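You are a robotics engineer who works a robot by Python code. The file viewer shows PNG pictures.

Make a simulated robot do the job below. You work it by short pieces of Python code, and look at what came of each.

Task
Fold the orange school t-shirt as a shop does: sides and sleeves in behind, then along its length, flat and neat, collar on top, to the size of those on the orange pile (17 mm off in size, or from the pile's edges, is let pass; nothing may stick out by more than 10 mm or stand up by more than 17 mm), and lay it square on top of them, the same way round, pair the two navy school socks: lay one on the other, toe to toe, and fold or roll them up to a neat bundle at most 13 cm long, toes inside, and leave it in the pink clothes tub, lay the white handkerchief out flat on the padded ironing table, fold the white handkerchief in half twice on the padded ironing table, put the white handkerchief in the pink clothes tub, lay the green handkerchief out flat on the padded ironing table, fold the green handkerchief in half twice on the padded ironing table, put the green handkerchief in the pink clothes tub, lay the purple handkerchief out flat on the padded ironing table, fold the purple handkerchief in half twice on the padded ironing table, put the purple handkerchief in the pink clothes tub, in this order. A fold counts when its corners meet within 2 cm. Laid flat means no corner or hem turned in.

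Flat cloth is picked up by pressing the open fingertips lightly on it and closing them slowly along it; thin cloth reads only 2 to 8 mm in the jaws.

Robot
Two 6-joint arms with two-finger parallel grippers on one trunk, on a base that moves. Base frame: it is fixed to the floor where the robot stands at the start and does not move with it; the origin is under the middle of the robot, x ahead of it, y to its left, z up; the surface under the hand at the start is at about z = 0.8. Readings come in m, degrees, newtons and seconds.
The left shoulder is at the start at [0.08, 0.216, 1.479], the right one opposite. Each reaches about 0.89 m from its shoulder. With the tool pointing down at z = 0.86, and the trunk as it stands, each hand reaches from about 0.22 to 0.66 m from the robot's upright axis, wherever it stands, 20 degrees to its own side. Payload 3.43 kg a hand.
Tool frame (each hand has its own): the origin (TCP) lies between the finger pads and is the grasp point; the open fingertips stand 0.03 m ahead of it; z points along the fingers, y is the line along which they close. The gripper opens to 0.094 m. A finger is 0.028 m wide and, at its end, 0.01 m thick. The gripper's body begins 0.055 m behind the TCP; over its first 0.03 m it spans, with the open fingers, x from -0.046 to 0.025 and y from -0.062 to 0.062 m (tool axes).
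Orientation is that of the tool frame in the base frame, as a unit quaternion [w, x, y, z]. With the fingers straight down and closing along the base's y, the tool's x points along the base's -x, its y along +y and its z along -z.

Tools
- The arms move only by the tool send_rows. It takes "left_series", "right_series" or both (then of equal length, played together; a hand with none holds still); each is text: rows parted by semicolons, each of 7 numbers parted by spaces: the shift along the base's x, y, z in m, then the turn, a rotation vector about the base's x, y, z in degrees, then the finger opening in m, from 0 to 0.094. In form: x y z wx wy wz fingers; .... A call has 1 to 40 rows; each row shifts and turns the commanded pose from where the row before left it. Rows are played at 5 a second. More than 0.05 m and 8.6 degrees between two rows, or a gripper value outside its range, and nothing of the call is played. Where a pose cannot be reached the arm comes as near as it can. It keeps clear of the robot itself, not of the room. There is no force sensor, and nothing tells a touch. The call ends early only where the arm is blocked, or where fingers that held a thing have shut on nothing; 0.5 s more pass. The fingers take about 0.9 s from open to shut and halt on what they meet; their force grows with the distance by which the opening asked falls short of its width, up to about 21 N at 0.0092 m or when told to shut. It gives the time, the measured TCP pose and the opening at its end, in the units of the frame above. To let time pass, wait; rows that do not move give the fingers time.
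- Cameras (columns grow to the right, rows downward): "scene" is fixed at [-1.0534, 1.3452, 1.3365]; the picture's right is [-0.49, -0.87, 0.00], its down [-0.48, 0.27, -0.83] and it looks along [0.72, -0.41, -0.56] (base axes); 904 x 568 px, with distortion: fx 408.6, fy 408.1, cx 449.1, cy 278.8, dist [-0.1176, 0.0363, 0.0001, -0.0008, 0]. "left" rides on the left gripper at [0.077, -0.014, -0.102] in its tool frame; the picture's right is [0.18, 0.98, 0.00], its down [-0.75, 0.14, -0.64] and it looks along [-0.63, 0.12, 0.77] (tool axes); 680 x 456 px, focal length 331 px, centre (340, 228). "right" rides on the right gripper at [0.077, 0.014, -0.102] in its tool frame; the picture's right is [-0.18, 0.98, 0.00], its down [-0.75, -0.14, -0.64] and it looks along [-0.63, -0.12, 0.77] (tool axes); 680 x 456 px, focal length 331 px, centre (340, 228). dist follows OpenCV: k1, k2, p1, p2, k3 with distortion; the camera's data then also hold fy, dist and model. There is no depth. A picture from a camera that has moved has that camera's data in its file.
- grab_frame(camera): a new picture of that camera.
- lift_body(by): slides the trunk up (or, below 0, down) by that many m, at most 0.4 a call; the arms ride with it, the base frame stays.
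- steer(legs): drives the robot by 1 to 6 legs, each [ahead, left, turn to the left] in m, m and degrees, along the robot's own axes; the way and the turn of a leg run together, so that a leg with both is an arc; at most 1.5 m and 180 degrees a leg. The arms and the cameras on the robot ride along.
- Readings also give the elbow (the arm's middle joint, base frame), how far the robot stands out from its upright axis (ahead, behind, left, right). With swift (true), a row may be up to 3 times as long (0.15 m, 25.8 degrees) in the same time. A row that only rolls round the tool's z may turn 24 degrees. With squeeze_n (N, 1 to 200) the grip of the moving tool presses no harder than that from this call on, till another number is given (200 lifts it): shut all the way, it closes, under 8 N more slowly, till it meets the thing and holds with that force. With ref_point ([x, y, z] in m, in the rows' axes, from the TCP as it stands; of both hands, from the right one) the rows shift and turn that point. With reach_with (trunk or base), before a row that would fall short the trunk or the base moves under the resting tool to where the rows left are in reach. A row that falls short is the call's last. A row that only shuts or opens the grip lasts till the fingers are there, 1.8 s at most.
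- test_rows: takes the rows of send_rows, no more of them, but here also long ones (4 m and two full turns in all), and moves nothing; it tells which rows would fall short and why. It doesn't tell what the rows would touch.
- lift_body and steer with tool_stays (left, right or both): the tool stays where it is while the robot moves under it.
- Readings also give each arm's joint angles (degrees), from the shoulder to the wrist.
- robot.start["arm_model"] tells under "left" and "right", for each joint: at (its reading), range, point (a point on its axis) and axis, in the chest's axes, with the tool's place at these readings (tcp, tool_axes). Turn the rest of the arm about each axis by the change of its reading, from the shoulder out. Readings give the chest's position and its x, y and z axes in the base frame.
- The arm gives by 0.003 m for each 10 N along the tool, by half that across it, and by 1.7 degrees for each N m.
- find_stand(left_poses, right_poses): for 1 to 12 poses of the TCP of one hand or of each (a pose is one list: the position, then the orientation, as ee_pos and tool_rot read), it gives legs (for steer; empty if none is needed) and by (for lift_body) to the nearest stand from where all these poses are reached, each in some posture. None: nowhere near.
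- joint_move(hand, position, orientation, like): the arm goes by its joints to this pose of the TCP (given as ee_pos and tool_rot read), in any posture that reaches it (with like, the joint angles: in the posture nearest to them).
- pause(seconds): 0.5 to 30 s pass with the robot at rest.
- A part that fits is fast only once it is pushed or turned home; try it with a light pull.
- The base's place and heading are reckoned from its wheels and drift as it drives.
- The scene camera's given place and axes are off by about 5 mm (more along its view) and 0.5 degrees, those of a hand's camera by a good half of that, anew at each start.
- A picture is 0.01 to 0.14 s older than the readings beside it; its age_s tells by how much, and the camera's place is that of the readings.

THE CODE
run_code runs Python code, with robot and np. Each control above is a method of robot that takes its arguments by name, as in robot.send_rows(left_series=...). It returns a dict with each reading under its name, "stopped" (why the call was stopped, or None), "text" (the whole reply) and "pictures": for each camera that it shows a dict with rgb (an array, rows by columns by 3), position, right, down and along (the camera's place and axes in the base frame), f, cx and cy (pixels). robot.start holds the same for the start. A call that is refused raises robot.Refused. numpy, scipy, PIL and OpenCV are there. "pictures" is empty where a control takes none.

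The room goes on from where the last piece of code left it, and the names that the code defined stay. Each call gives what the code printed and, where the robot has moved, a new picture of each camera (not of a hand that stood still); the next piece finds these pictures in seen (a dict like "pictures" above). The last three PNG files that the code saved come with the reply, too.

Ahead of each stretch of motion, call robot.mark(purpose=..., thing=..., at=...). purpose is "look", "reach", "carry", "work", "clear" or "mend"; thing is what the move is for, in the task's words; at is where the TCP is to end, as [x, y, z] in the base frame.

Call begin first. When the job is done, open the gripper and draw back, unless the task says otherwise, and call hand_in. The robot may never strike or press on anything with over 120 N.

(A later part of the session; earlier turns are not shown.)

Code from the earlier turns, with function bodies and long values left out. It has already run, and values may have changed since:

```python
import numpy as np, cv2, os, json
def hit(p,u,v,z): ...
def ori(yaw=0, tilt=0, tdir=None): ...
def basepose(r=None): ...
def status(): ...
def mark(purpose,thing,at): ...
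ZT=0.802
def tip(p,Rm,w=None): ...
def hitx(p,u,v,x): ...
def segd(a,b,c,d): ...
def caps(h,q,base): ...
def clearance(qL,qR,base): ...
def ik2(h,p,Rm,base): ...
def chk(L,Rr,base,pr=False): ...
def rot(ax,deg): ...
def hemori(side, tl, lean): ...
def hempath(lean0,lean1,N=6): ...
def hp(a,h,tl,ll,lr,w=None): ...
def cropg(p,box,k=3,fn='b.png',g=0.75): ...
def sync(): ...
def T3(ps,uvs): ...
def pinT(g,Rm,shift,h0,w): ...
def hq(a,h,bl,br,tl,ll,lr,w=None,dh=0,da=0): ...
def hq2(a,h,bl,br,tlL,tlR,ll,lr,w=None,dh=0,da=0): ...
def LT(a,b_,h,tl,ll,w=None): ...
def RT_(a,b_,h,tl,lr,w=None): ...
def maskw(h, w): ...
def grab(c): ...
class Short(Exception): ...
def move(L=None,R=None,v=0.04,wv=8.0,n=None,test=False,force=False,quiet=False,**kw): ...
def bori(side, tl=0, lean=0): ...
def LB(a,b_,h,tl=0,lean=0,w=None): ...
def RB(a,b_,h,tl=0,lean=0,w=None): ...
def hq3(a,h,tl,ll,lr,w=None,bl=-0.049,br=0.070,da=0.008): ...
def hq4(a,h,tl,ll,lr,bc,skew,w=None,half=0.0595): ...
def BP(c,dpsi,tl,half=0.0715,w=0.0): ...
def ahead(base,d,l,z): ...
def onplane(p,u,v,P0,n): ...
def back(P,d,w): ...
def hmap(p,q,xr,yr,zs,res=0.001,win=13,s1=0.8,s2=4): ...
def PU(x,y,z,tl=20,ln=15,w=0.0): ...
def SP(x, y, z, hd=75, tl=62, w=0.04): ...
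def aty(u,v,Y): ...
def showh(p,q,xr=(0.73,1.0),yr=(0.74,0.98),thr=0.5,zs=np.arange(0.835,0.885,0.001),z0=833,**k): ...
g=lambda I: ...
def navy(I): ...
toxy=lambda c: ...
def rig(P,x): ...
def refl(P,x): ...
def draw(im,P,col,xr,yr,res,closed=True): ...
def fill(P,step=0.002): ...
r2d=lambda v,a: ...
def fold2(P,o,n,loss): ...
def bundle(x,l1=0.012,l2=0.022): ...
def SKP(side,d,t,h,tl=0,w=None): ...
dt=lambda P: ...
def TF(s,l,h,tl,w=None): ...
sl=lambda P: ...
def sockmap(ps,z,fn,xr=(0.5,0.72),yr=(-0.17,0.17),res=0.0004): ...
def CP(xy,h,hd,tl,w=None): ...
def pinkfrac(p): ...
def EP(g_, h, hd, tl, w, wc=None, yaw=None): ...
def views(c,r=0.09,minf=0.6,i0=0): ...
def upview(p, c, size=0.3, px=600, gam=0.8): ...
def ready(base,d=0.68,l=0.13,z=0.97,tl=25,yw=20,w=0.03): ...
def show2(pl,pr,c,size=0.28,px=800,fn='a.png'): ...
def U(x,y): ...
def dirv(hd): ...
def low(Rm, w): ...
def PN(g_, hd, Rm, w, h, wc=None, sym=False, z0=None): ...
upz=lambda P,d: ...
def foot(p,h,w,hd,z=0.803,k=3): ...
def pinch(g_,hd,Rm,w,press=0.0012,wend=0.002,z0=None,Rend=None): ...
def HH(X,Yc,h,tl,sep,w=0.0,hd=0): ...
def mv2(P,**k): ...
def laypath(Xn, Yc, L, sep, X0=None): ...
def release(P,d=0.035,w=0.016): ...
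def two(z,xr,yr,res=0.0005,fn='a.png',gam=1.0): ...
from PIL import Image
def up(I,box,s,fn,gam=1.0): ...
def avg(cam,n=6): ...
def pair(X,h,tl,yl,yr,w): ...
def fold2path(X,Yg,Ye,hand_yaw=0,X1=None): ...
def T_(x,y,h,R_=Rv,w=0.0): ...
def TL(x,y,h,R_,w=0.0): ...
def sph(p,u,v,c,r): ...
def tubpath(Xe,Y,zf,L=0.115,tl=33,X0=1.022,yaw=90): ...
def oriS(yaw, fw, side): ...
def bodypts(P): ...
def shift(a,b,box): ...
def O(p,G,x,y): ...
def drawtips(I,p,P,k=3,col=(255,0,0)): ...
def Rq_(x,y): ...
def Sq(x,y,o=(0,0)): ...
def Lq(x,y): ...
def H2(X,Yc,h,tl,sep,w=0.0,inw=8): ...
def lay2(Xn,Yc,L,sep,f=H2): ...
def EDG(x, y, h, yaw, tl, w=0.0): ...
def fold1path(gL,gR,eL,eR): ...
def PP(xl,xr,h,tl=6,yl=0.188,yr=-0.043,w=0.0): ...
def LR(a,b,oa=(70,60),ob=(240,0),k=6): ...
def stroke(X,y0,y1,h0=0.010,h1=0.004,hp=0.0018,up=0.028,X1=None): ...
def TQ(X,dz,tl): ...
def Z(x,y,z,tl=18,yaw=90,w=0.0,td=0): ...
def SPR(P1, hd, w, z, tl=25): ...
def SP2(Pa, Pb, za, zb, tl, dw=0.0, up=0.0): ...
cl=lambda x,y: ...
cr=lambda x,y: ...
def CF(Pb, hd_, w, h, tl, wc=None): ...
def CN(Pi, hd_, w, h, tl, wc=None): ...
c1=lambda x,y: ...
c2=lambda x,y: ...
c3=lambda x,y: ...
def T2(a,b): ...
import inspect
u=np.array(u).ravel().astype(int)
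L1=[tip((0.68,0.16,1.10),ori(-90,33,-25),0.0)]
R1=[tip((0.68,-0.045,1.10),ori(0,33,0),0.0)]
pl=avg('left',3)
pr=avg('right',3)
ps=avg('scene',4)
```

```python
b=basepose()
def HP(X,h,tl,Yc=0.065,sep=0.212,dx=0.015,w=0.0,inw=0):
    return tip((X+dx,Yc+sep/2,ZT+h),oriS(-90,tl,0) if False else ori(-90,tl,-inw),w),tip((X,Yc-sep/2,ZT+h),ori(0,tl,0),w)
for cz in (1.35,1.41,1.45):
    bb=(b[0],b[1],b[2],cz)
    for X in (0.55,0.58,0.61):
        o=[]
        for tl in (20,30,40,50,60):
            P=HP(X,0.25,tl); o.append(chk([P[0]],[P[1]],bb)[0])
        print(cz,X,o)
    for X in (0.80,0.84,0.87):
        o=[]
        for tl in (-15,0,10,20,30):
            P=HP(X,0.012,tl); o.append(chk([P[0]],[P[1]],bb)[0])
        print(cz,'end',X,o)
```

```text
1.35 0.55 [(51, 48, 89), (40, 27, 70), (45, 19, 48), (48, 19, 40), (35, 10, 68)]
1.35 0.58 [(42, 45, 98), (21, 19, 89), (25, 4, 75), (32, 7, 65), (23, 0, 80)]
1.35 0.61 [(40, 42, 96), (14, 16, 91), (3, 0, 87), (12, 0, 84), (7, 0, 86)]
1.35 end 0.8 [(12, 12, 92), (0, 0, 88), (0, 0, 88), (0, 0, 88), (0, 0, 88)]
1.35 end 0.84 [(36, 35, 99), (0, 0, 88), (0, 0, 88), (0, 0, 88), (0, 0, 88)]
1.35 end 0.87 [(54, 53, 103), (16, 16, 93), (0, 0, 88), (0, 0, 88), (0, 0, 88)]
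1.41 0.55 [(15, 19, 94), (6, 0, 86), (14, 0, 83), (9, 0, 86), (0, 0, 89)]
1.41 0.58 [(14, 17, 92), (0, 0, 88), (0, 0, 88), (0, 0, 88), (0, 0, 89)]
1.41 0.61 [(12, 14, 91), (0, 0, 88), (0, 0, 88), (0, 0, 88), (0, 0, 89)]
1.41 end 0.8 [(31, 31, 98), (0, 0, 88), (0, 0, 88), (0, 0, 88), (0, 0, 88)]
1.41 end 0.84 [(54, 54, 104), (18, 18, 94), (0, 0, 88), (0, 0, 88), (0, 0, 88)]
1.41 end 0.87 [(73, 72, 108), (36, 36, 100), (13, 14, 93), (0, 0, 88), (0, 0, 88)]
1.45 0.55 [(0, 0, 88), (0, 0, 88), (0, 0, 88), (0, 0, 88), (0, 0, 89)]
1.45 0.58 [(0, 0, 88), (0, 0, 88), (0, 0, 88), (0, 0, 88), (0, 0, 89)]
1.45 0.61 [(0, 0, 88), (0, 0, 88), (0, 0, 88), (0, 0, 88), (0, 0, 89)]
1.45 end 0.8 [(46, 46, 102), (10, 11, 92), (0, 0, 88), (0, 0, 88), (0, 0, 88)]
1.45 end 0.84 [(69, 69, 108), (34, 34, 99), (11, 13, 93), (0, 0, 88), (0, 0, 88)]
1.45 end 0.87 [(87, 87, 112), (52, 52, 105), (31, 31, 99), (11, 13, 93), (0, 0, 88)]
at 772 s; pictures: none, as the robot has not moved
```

```python
Lh=0.233; X0=0.553; Xe=X0+Lh+0.055
k=Lh/0.225
def HP2(X,h,tl,dx=0.02): return HP(X,h,tl,Yc=0.06,sep=0.211,dx=dx)
PA=[HP2(0.60,Lh+0.04,33),HP2(X0,Lh+0.014,31)]
PB=[HP2(X0+0.022,Lh-0.002,31),HP2(X0+0.06,Lh-0.02,30),HP2(Xe-0.175*k,0.178*k,29),HP2(Xe-0.115*k,0.135*k,27),HP2(Xe-0.06*k,0.085*k,25),HP2(Xe-0.025*k,0.048,24)]
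print(chk([p[0] for p in PA+PB],[p[1] for p in PA+PB],b))
print(mv2(PA+PB,v=0.03,test=True))
```

```text
[(0, 0, 87), (0, 0, 87), (0, 0, 87), (0, 0, 87), (0, 0, 87), (0, 0, 87), (0, 0, 87), (0, 0, 87)]
18 rows [3, 2, 1, 2, 2, 3, 3, 2] every row is in reach
True
at 775 s; pictures: scene
```

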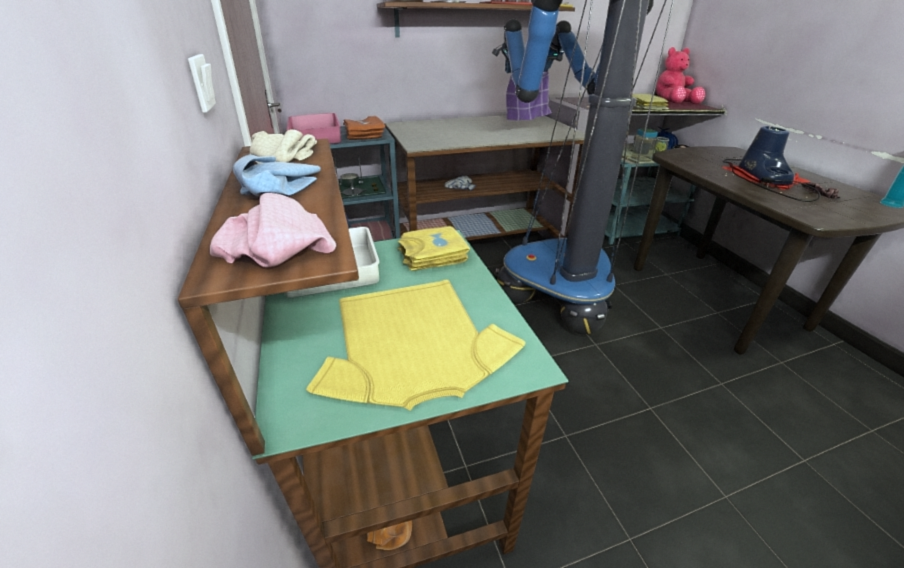

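```python
mark('carry','purple handkerchief',(0.82,0.06,0.82))
r=mv2(PA+PB[:3],v=0.022,n=[4,3,2,2,3])
pl=grab('left'); pr=grab('right'); ps=grab('scene')
Image.fromarray(np.hstack([pl['rgb'][::-1,::-1],pr['rgb'][::-1,::-1]])).save('a.png')
cropg(ps,(u[0]-50,u[1]-10,u[0]+40,u[1]+80),9,'b.png')
```

```text
left tip [0.6797 0.1656 0.988 ] err mm [-0.3 -0.1  1.5] deg 0.8 w 0.0050 t 779.0
right tip [ 0.6598 -0.0457  0.9881] err mm [ 0.  -0.2  1.8] deg 0.2 w 0.0021 t 779.0
at 779 s; pictures: scene, right, left, a.png, b.png
```

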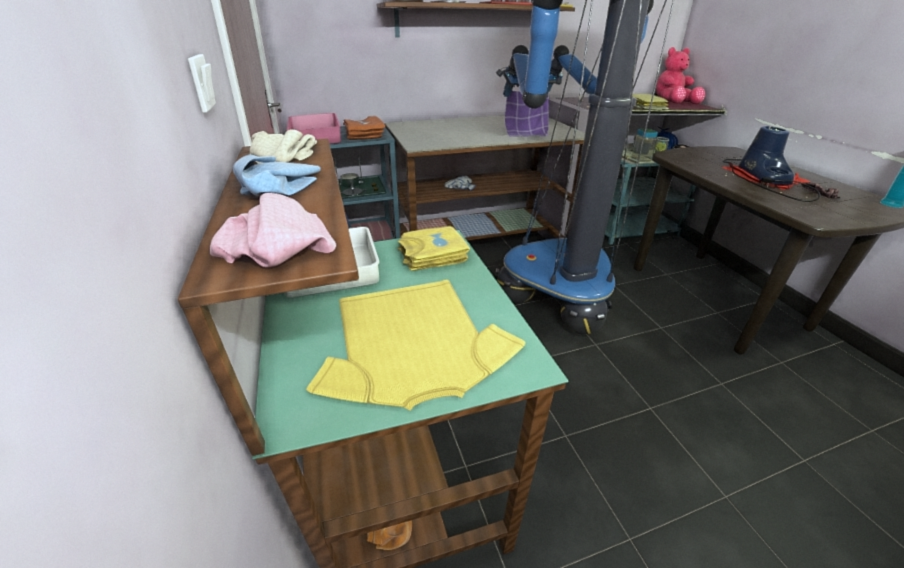

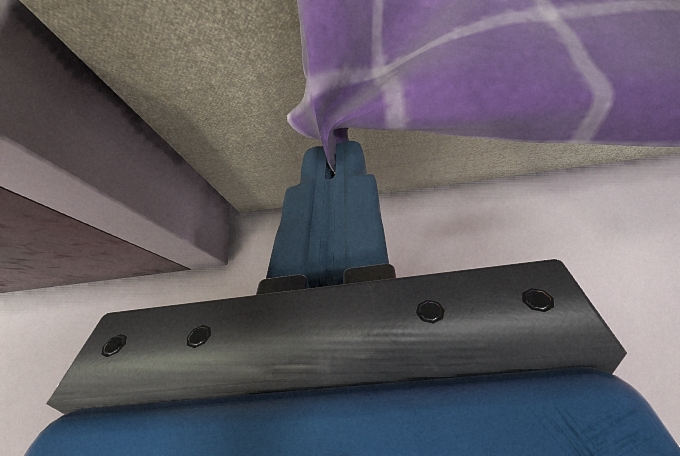

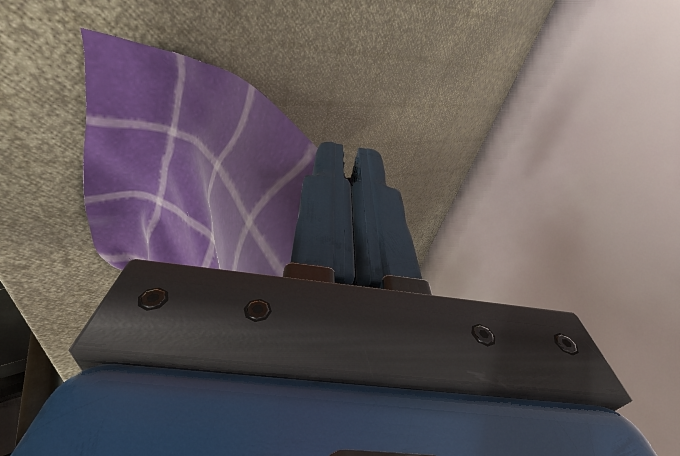

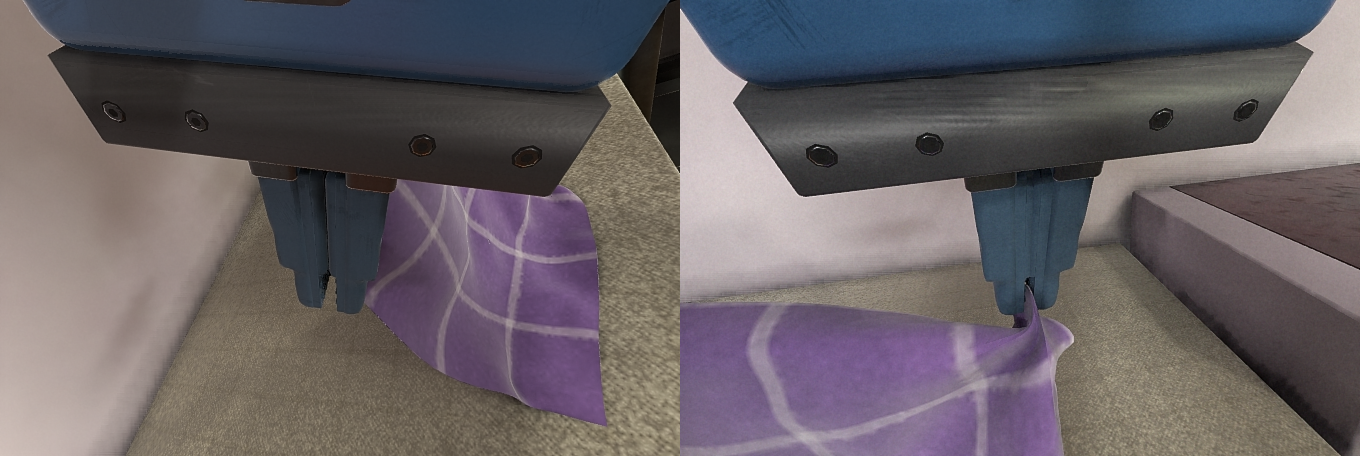

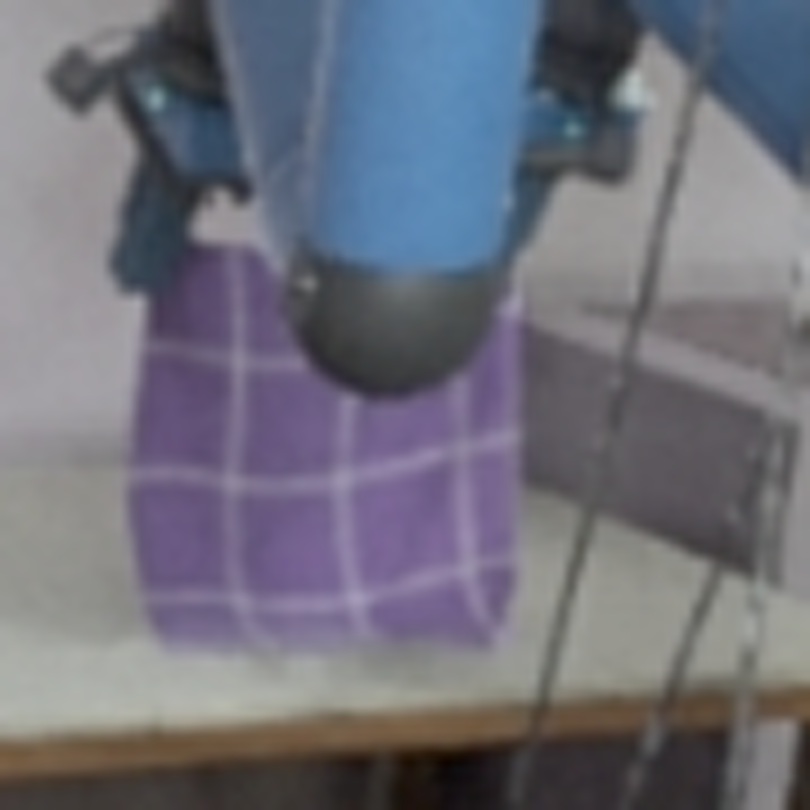

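```python
pl=avg('left',4); ps=avg('scene',6)
cropg(pl,(60,150,240,300),6,'a.png',0.8)
cropg(ps,(u[0]-40,u[1]+30,u[0]+20,u[1]+75),16,'b.png',1.0)
for uv in [(81,28),(86,120),(85,198),(98,252),(120,270),(175,52),(173,135),(160,200)]:
    print(uv,hit(pl,*uv,ZT+0.002))
```

```text
(81, 28) [0.5863 0.1757 0.804 ]
(86, 120) [0.574  0.1149 0.804 ]
(85, 198) [0.5567 0.0474 0.804 ]
(98, 252) [ 0.5514 -0.0146  0.804 ]
(120, 270) [ 0.5633 -0.0442  0.804 ]
(175, 52) [0.64   0.1647 0.804 ]
(173, 135) [0.6306 0.0996 0.804 ]
(160, 200) [0.6114 0.0352 0.804 ]
at 783 s; pictures: a.png, b.png
```

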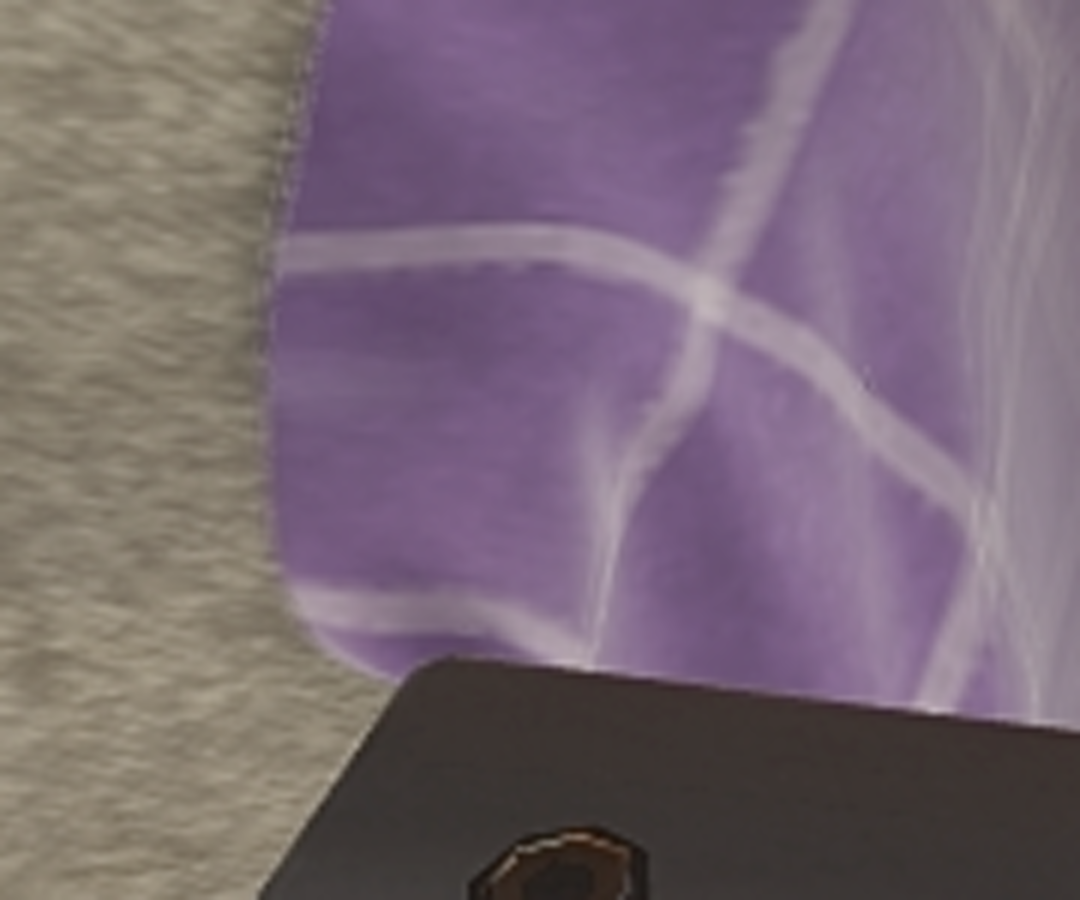

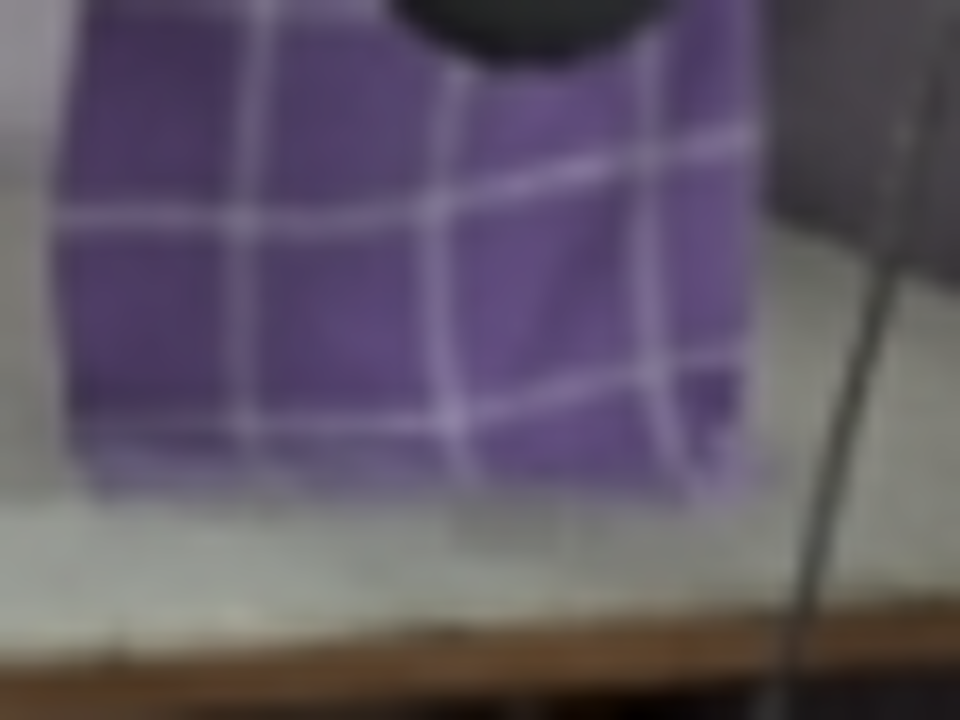

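```python
def HP3(X,h,tl,Yc,dx=0.014): return HP(X,h,tl,Yc=Yc,sep=0.211,dx=dx)
PC=[HP3(0.685,0.17,29,0.085),HP3(0.725,0.14,27,0.105)]
r=mv2(PC,v=0.015)
pl=avg('left',2); pr=grab('right'); ps=avg('scene',4)
Image.fromarray(np.hstack([pl['rgb'][::-1,::-1],pr['rgb'][::-1,::-1]])).save('a.png')
cropg(ps,(u[0]-50,u[1]+30,u[0]+20,u[1]+75),14,'b.png',1.0)
```

```text
left tip [0.7391 0.2105 0.9428] err mm [ 0.1 -0.1  0.8] deg 0.4 w 0.0051 t 789.4
right tip [ 0.7258 -0.0009  0.9426] err mm [ 0.9 -0.3  0.7] deg 0.3 w 0.0021 t 789.4
at 790 s; pictures: scene, right, left, a.png, b.png
```

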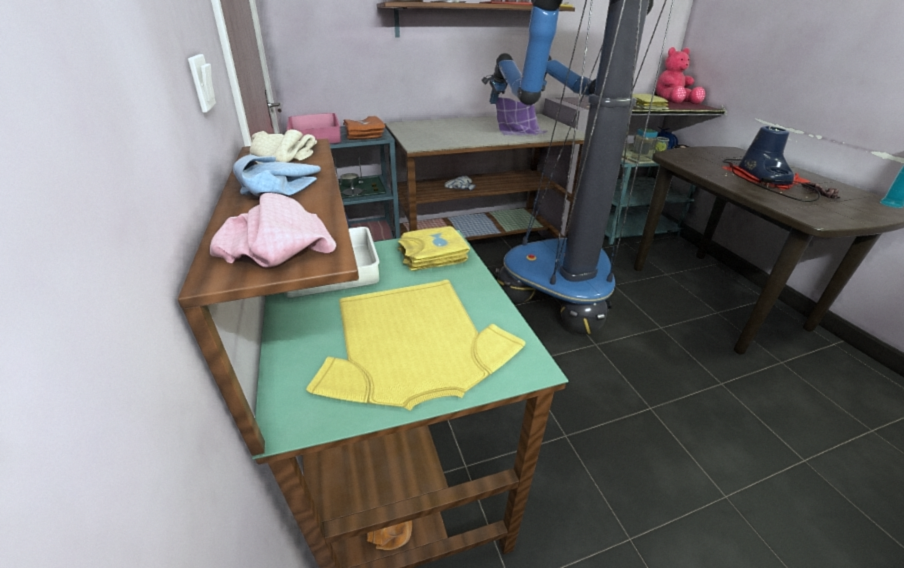

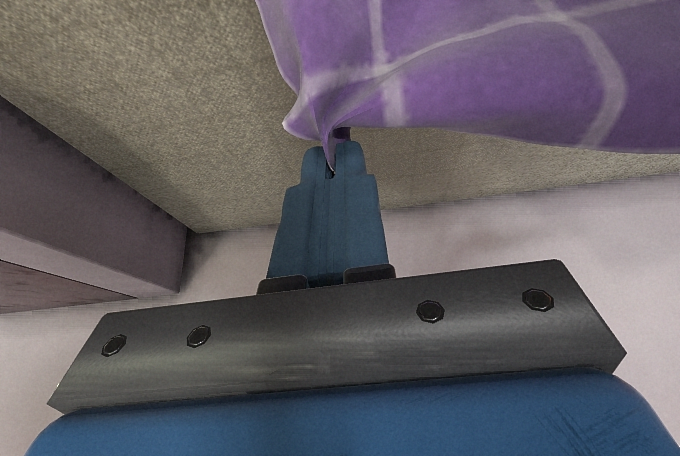

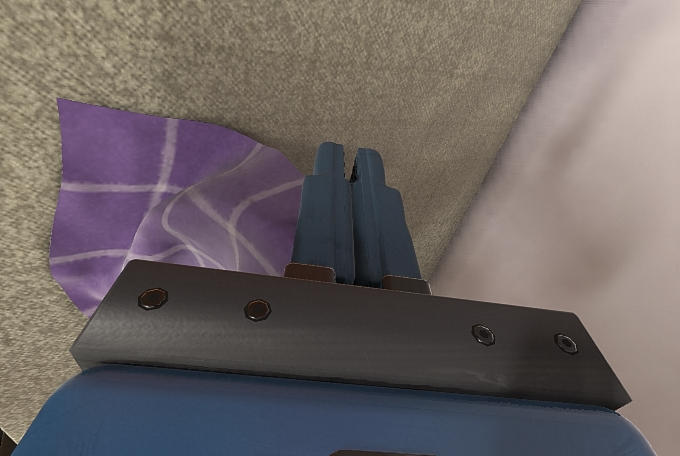

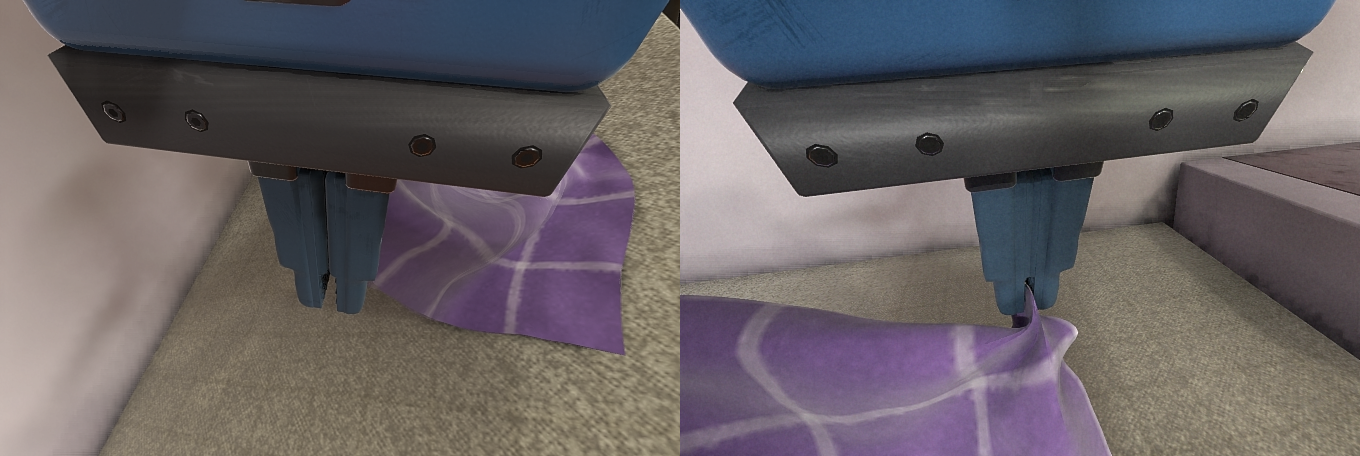

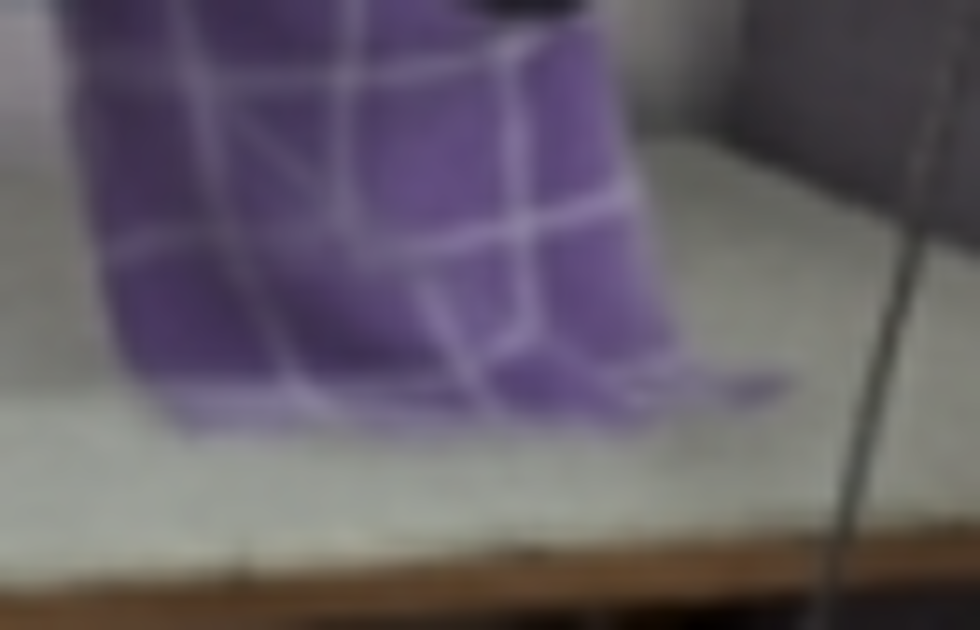

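```python
for uv in [(57,98),(60,187),(48,260),(52,278),(85,320),(173,118),(162,188)]:
    print(uv,hit(pl,*uv,ZT+0.002))
print(hit(ps,u[0]-50+790/14+3.2-0.45,u[1]+30+385/14+0.3-0.45,ZT+0.006), hit(ps,u[0]-50+185/14+3.2-0.45,u[1]+30+432/14+0.3-0.45,ZT+0.002))
```

```text
(57, 98) [0.6223 0.1914 0.804 ]
(60, 187) [0.6066 0.1301 0.804 ]
(48, 260) [0.5811 0.0656 0.804 ]
(52, 278) [0.5778 0.0457 0.804 ]
(85, 320) [ 0.5843 -0.0161  0.804 ]
(173, 118) [0.683  0.1779 0.804 ]
(162, 188) [0.6681 0.1208 0.804 ]
[ 0.6304 -0.0708  0.808 ] [0.6334 0.179  0.804 ]
at 790 s; pictures: none, as the robot has not moved
```

```python
PD=[HP3(0.775,0.095,25,0.098),HP3(0.817,0.05,24,0.095),HP3(0.83,0.032,24,0.095)]
r=mv2(PD,v=0.02)
pl=avg('left',2); pr=avg('right',2); ps=avg('scene',4)
Image.fromarray(np.hstack([pl['rgb'][::-1,::-1],pr['rgb'][::-1,::-1]])).save('a.png')
cropg(ps,(u[0]-60,u[1]+25,u[0]+20,u[1]+75),12,'b.png',1.0)
```

```text
left tip [0.8439 0.2004 0.8355] err mm [-0.1 -0.2  1.5] deg 0.3 w 0.0051 t 795.9
right tip [ 0.8309 -0.0108  0.8348] err mm [ 0.9 -0.3  0.8] deg 0.1 w 0.0021 t 795.9
at 797 s; pictures: scene, right, left, a.png, b.png
```

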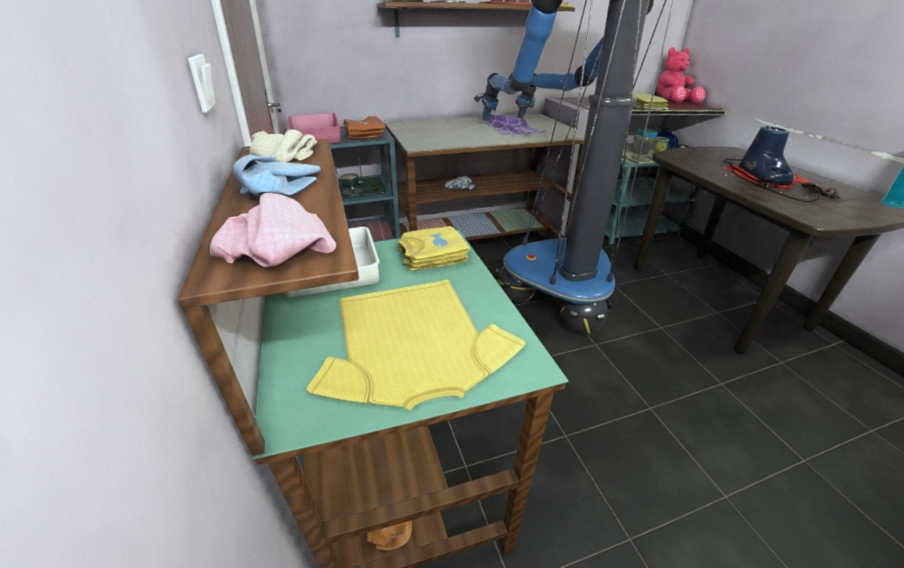

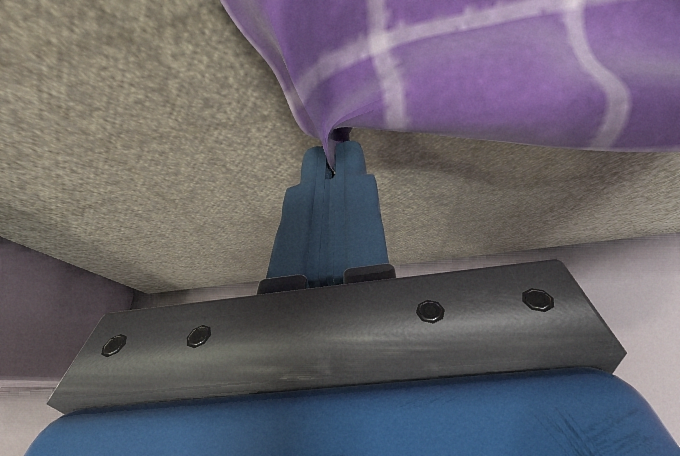

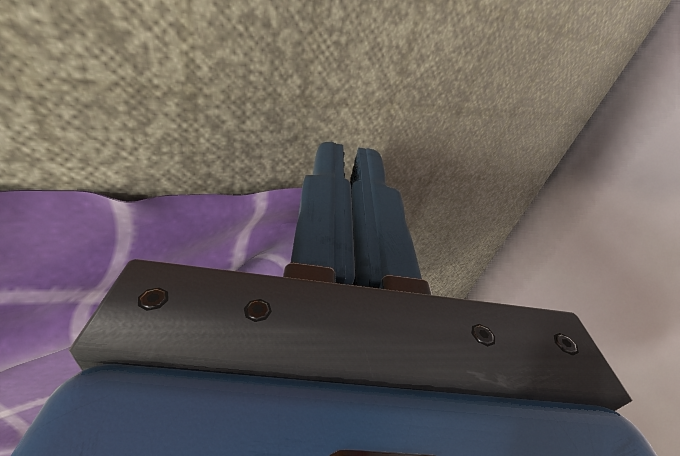

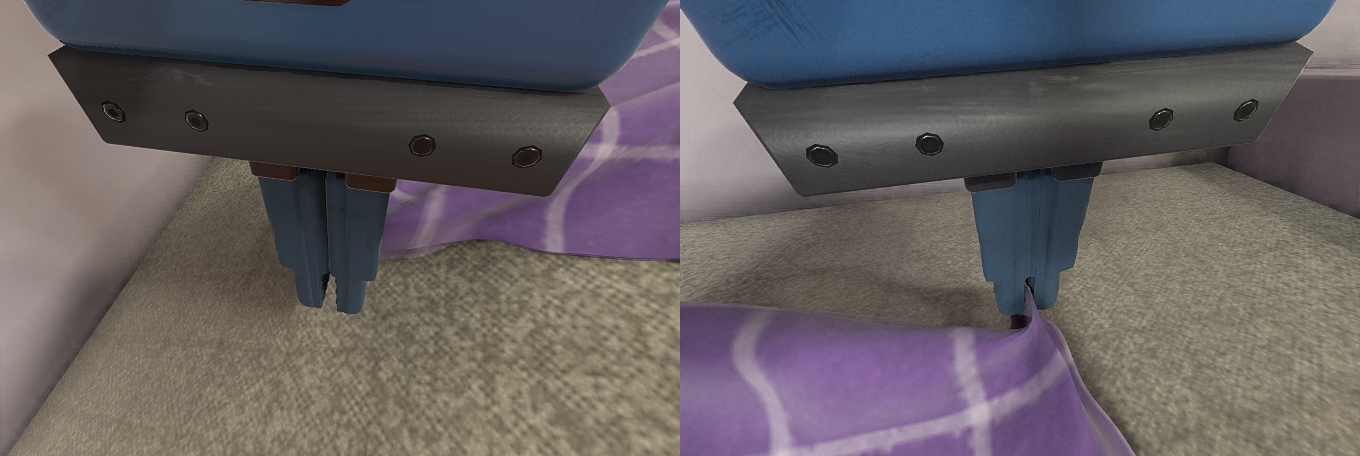

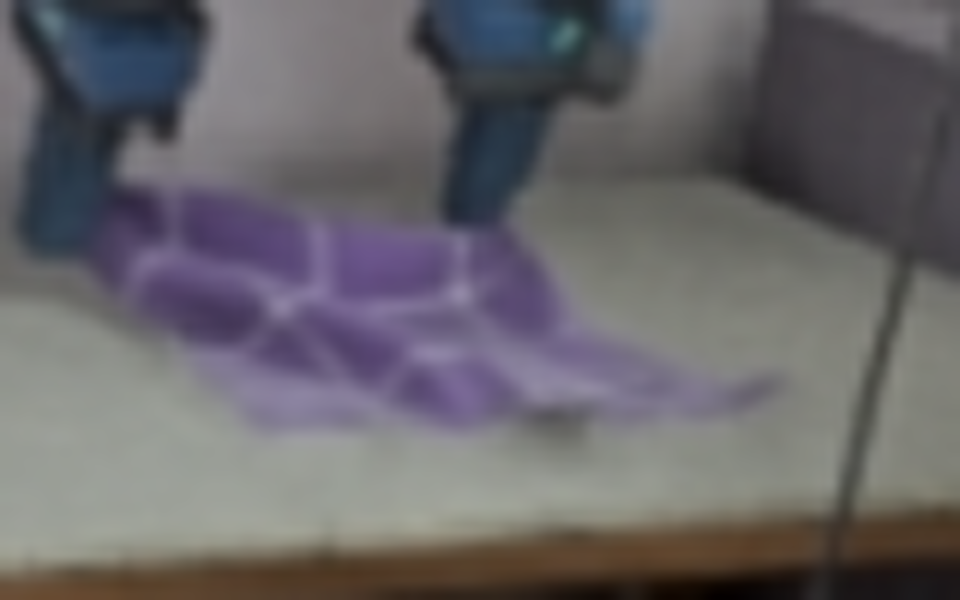

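```python
PE=(tip((0.872,0.188,ZT+0.007),ori(-90,20,0),0.0),tip((0.85,-0.026,ZT+0.02),ori(0,24,0),0.0))
print(chk([PE[0]],[PE[1]],basepose()))
r=mv2([PE],v=0.012)
pl=avg('left',2); pr=avg('right',2); ps=avg('scene',4)
Image.fromarray(np.hstack([pl['rgb'][::-1,::-1],pr['rgb'][::-1,::-1]])).save('a.png')
cropg(ps,(u[0]-60,u[1]+25,u[0]+20,u[1]+75),12,'b.png',1.0)
```

```text
[(0, 0, 91)]
left tip [0.8717 0.1879 0.8108] err mm [-0.5 -0.3  1.7] deg 0.5 w 0.0018 t 800.9
right tip [ 0.8503 -0.0269  0.8233] err mm [ 0.2 -1.   1.3] deg 0.1 w 0.0021 t 800.9
at 801 s; pictures: scene, right, left, a.png, b.png
```

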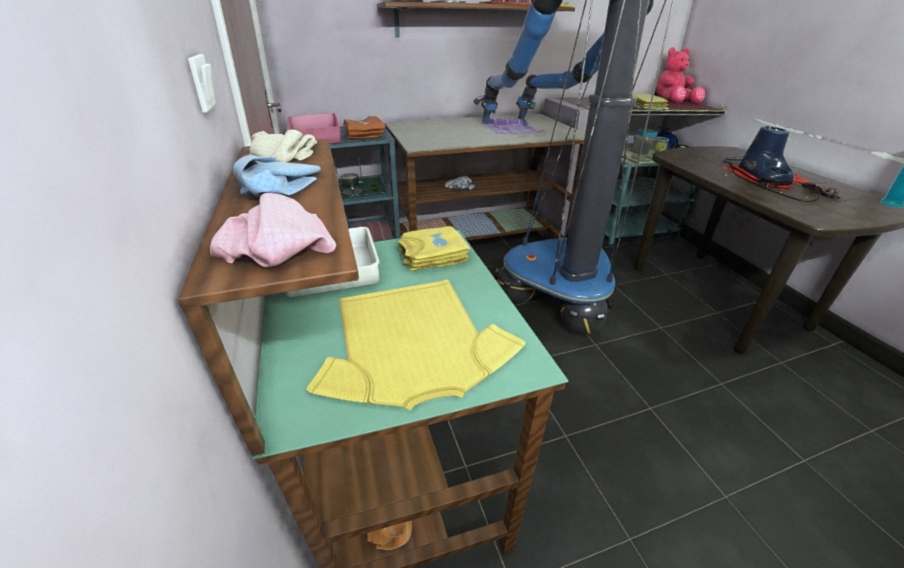

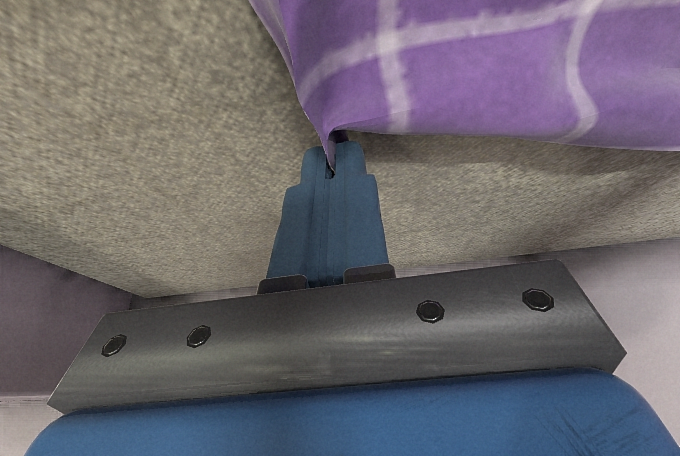

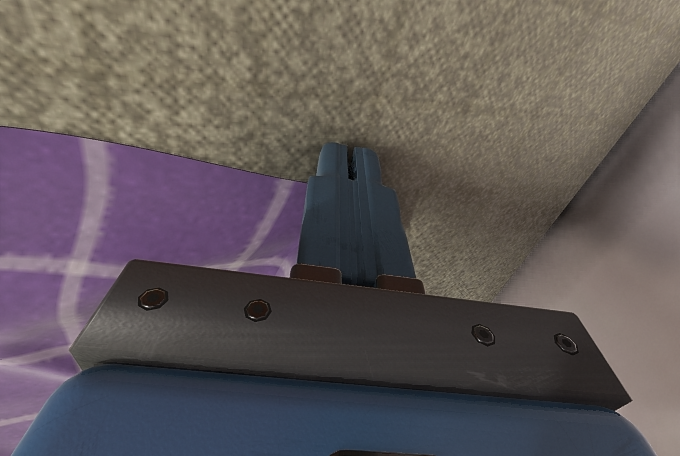

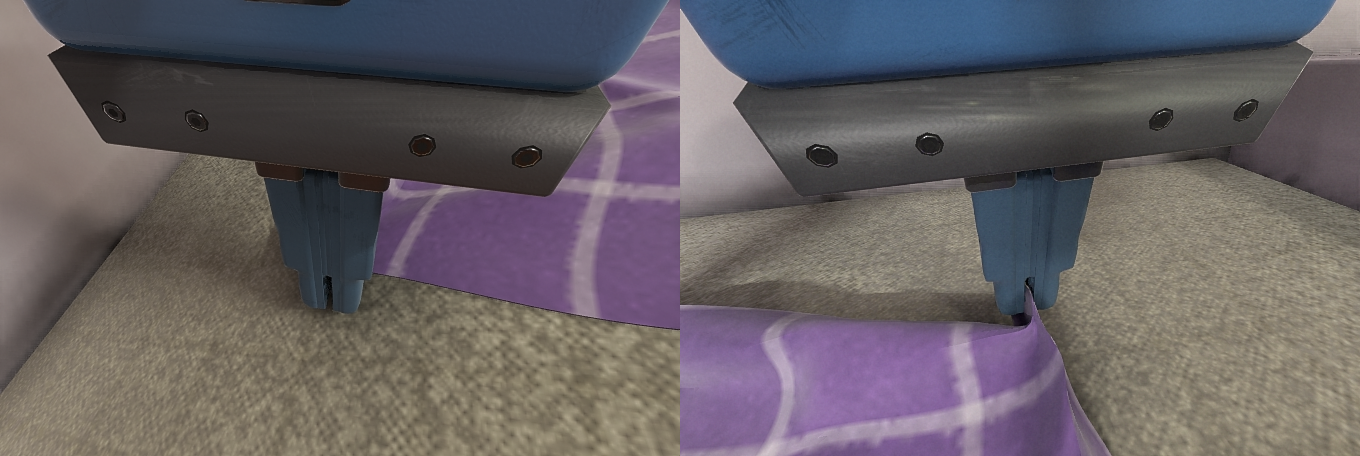

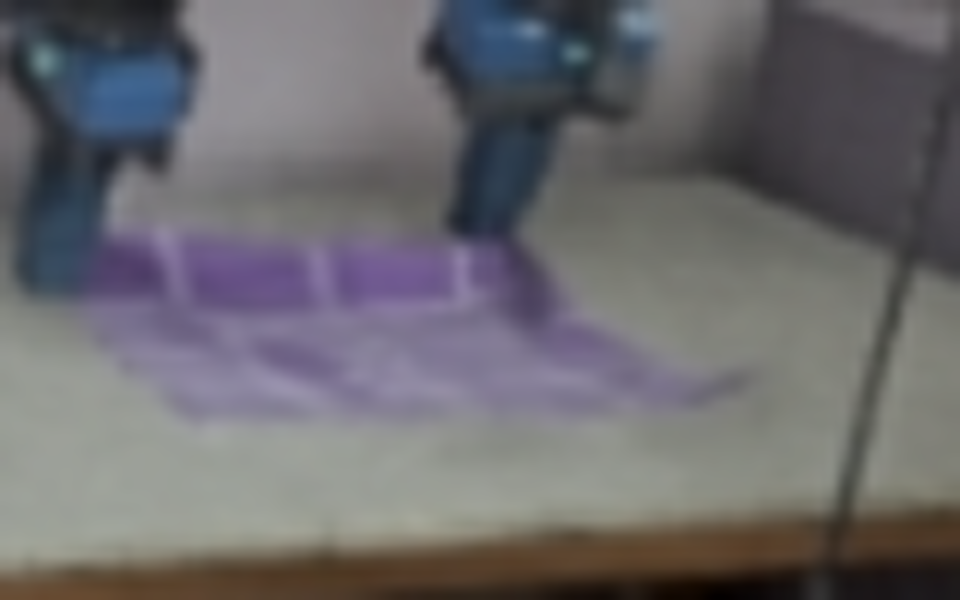

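```python
mark('clear','purple handkerchief',(0.84,0.08,0.90))
Lr=[(PE[0][0],PE[0][1],0.014),tip((0.872,0.212,ZT+0.012),ori(-90,20,0),0.018),tip((0.845,0.235,ZT+0.085),ori(-90,14,-20),0.02)]
Rr=[back(PE[1],0.002,0.016),back(PE[1],0.025,0.02),tip((0.835,-0.045,ZT+0.085),ori(20,14,10),0.02)]
r=move(L=Lr,R=Rr,v=0.03,n=[2,2,3])
pl=avg('left',2); pr=avg('right',2); ps=avg('scene',4)
Image.fromarray(np.hstack([pl['rgb'][::-1,::-1],pr['rgb'][::-1,::-1]])).save('a.png')
cropg(ps,(u[0]-60,u[1]+25,u[0]+20,u[1]+75),12,'b.png',1.0)
```

```text
left tip [0.8438 0.2346 0.8887] err mm [-1.2 -0.6  1.7] deg 0.6 w 0.0206 t 804.1
right tip [ 0.8357 -0.0453  0.8882] err mm [ 0.7 -0.3  1.2] deg 0.1 w 0.0203 t 804.1
at 804 s; pictures: scene, right, left, a.png, b.png
```

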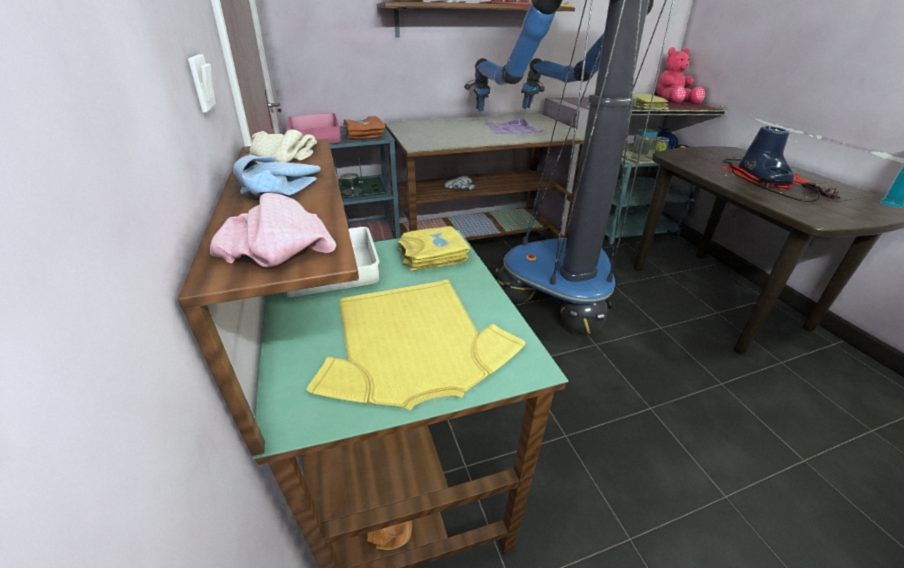

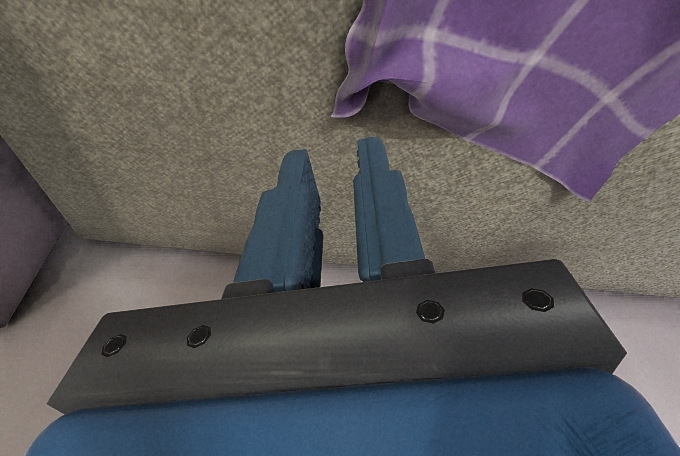

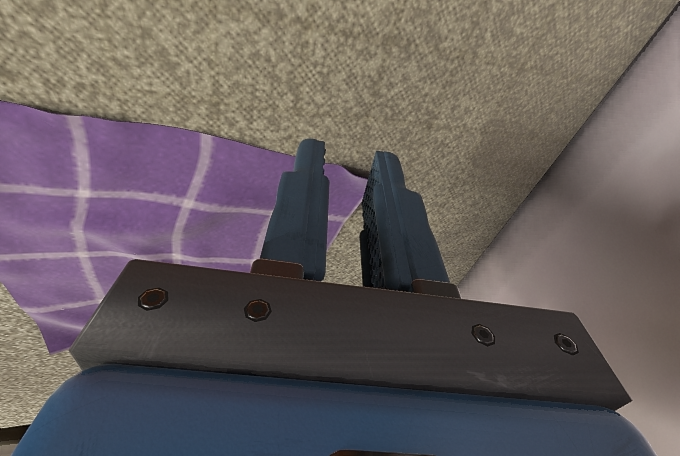

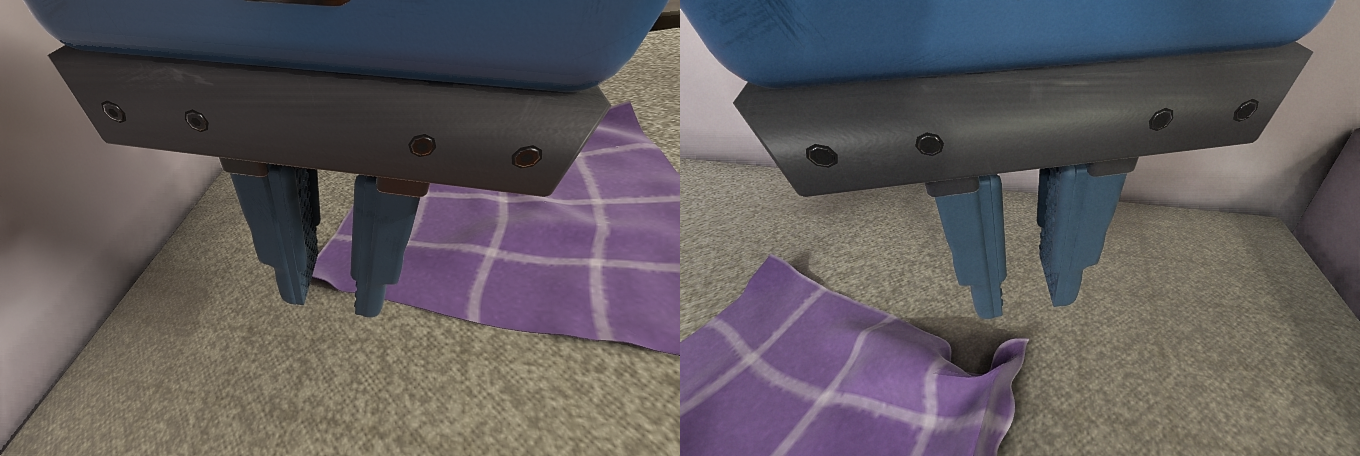

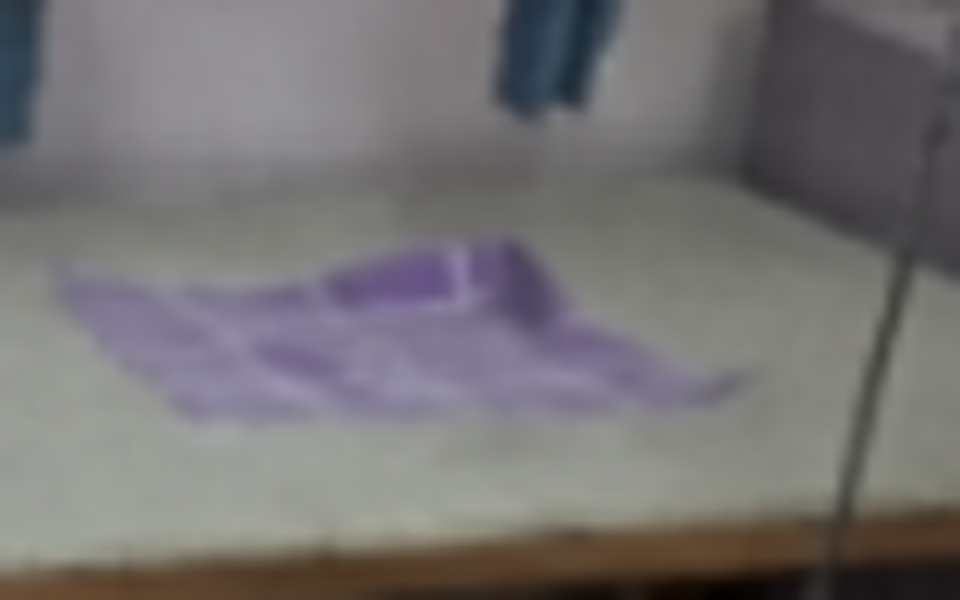

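```python
two(ZT+0.003,(0.58,0.96),(-0.14,0.26),0.0005,'a.png')
cropg(pr,(300,0,480,160),6,'b.png',0.8)
for uv in [(332,117),(348,75),(345,45),(358,115),(368,90),(390,80),(412,110),(470,138),(590,200)]:
    print(uv,hit(pr,*uv,ZT+0.003),hit(pr,*uv,ZT+0.02))
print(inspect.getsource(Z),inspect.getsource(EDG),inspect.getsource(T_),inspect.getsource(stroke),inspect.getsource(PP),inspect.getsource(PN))
```

```text
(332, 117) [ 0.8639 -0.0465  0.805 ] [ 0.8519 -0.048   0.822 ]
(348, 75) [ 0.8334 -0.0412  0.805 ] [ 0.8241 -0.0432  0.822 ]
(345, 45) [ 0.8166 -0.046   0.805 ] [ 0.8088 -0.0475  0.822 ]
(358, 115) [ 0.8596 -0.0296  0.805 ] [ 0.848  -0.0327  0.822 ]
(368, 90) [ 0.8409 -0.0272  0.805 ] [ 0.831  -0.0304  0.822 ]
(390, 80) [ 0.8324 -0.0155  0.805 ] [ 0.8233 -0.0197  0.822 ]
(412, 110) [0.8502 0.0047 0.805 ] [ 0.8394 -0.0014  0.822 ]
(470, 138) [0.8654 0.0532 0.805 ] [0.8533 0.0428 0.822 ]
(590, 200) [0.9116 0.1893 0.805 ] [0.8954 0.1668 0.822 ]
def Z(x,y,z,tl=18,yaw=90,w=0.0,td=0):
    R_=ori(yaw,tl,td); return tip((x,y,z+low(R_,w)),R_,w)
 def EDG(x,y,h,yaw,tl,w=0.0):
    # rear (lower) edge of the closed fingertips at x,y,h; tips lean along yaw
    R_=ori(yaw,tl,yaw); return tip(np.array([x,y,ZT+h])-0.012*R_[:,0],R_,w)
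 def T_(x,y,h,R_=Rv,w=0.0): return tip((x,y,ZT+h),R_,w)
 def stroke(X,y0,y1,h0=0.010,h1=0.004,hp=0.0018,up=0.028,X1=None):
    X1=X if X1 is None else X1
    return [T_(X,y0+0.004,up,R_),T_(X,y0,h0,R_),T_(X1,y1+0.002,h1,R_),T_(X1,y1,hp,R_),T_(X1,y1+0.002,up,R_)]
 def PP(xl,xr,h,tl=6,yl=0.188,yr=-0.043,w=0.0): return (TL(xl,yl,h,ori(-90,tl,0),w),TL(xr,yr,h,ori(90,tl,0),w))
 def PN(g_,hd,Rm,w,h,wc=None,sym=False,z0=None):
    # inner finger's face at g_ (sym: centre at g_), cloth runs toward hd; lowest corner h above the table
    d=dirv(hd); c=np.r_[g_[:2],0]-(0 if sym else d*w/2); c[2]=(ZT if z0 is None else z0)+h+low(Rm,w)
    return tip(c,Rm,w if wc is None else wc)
at 804 s; pictures: a.png, b.png
```

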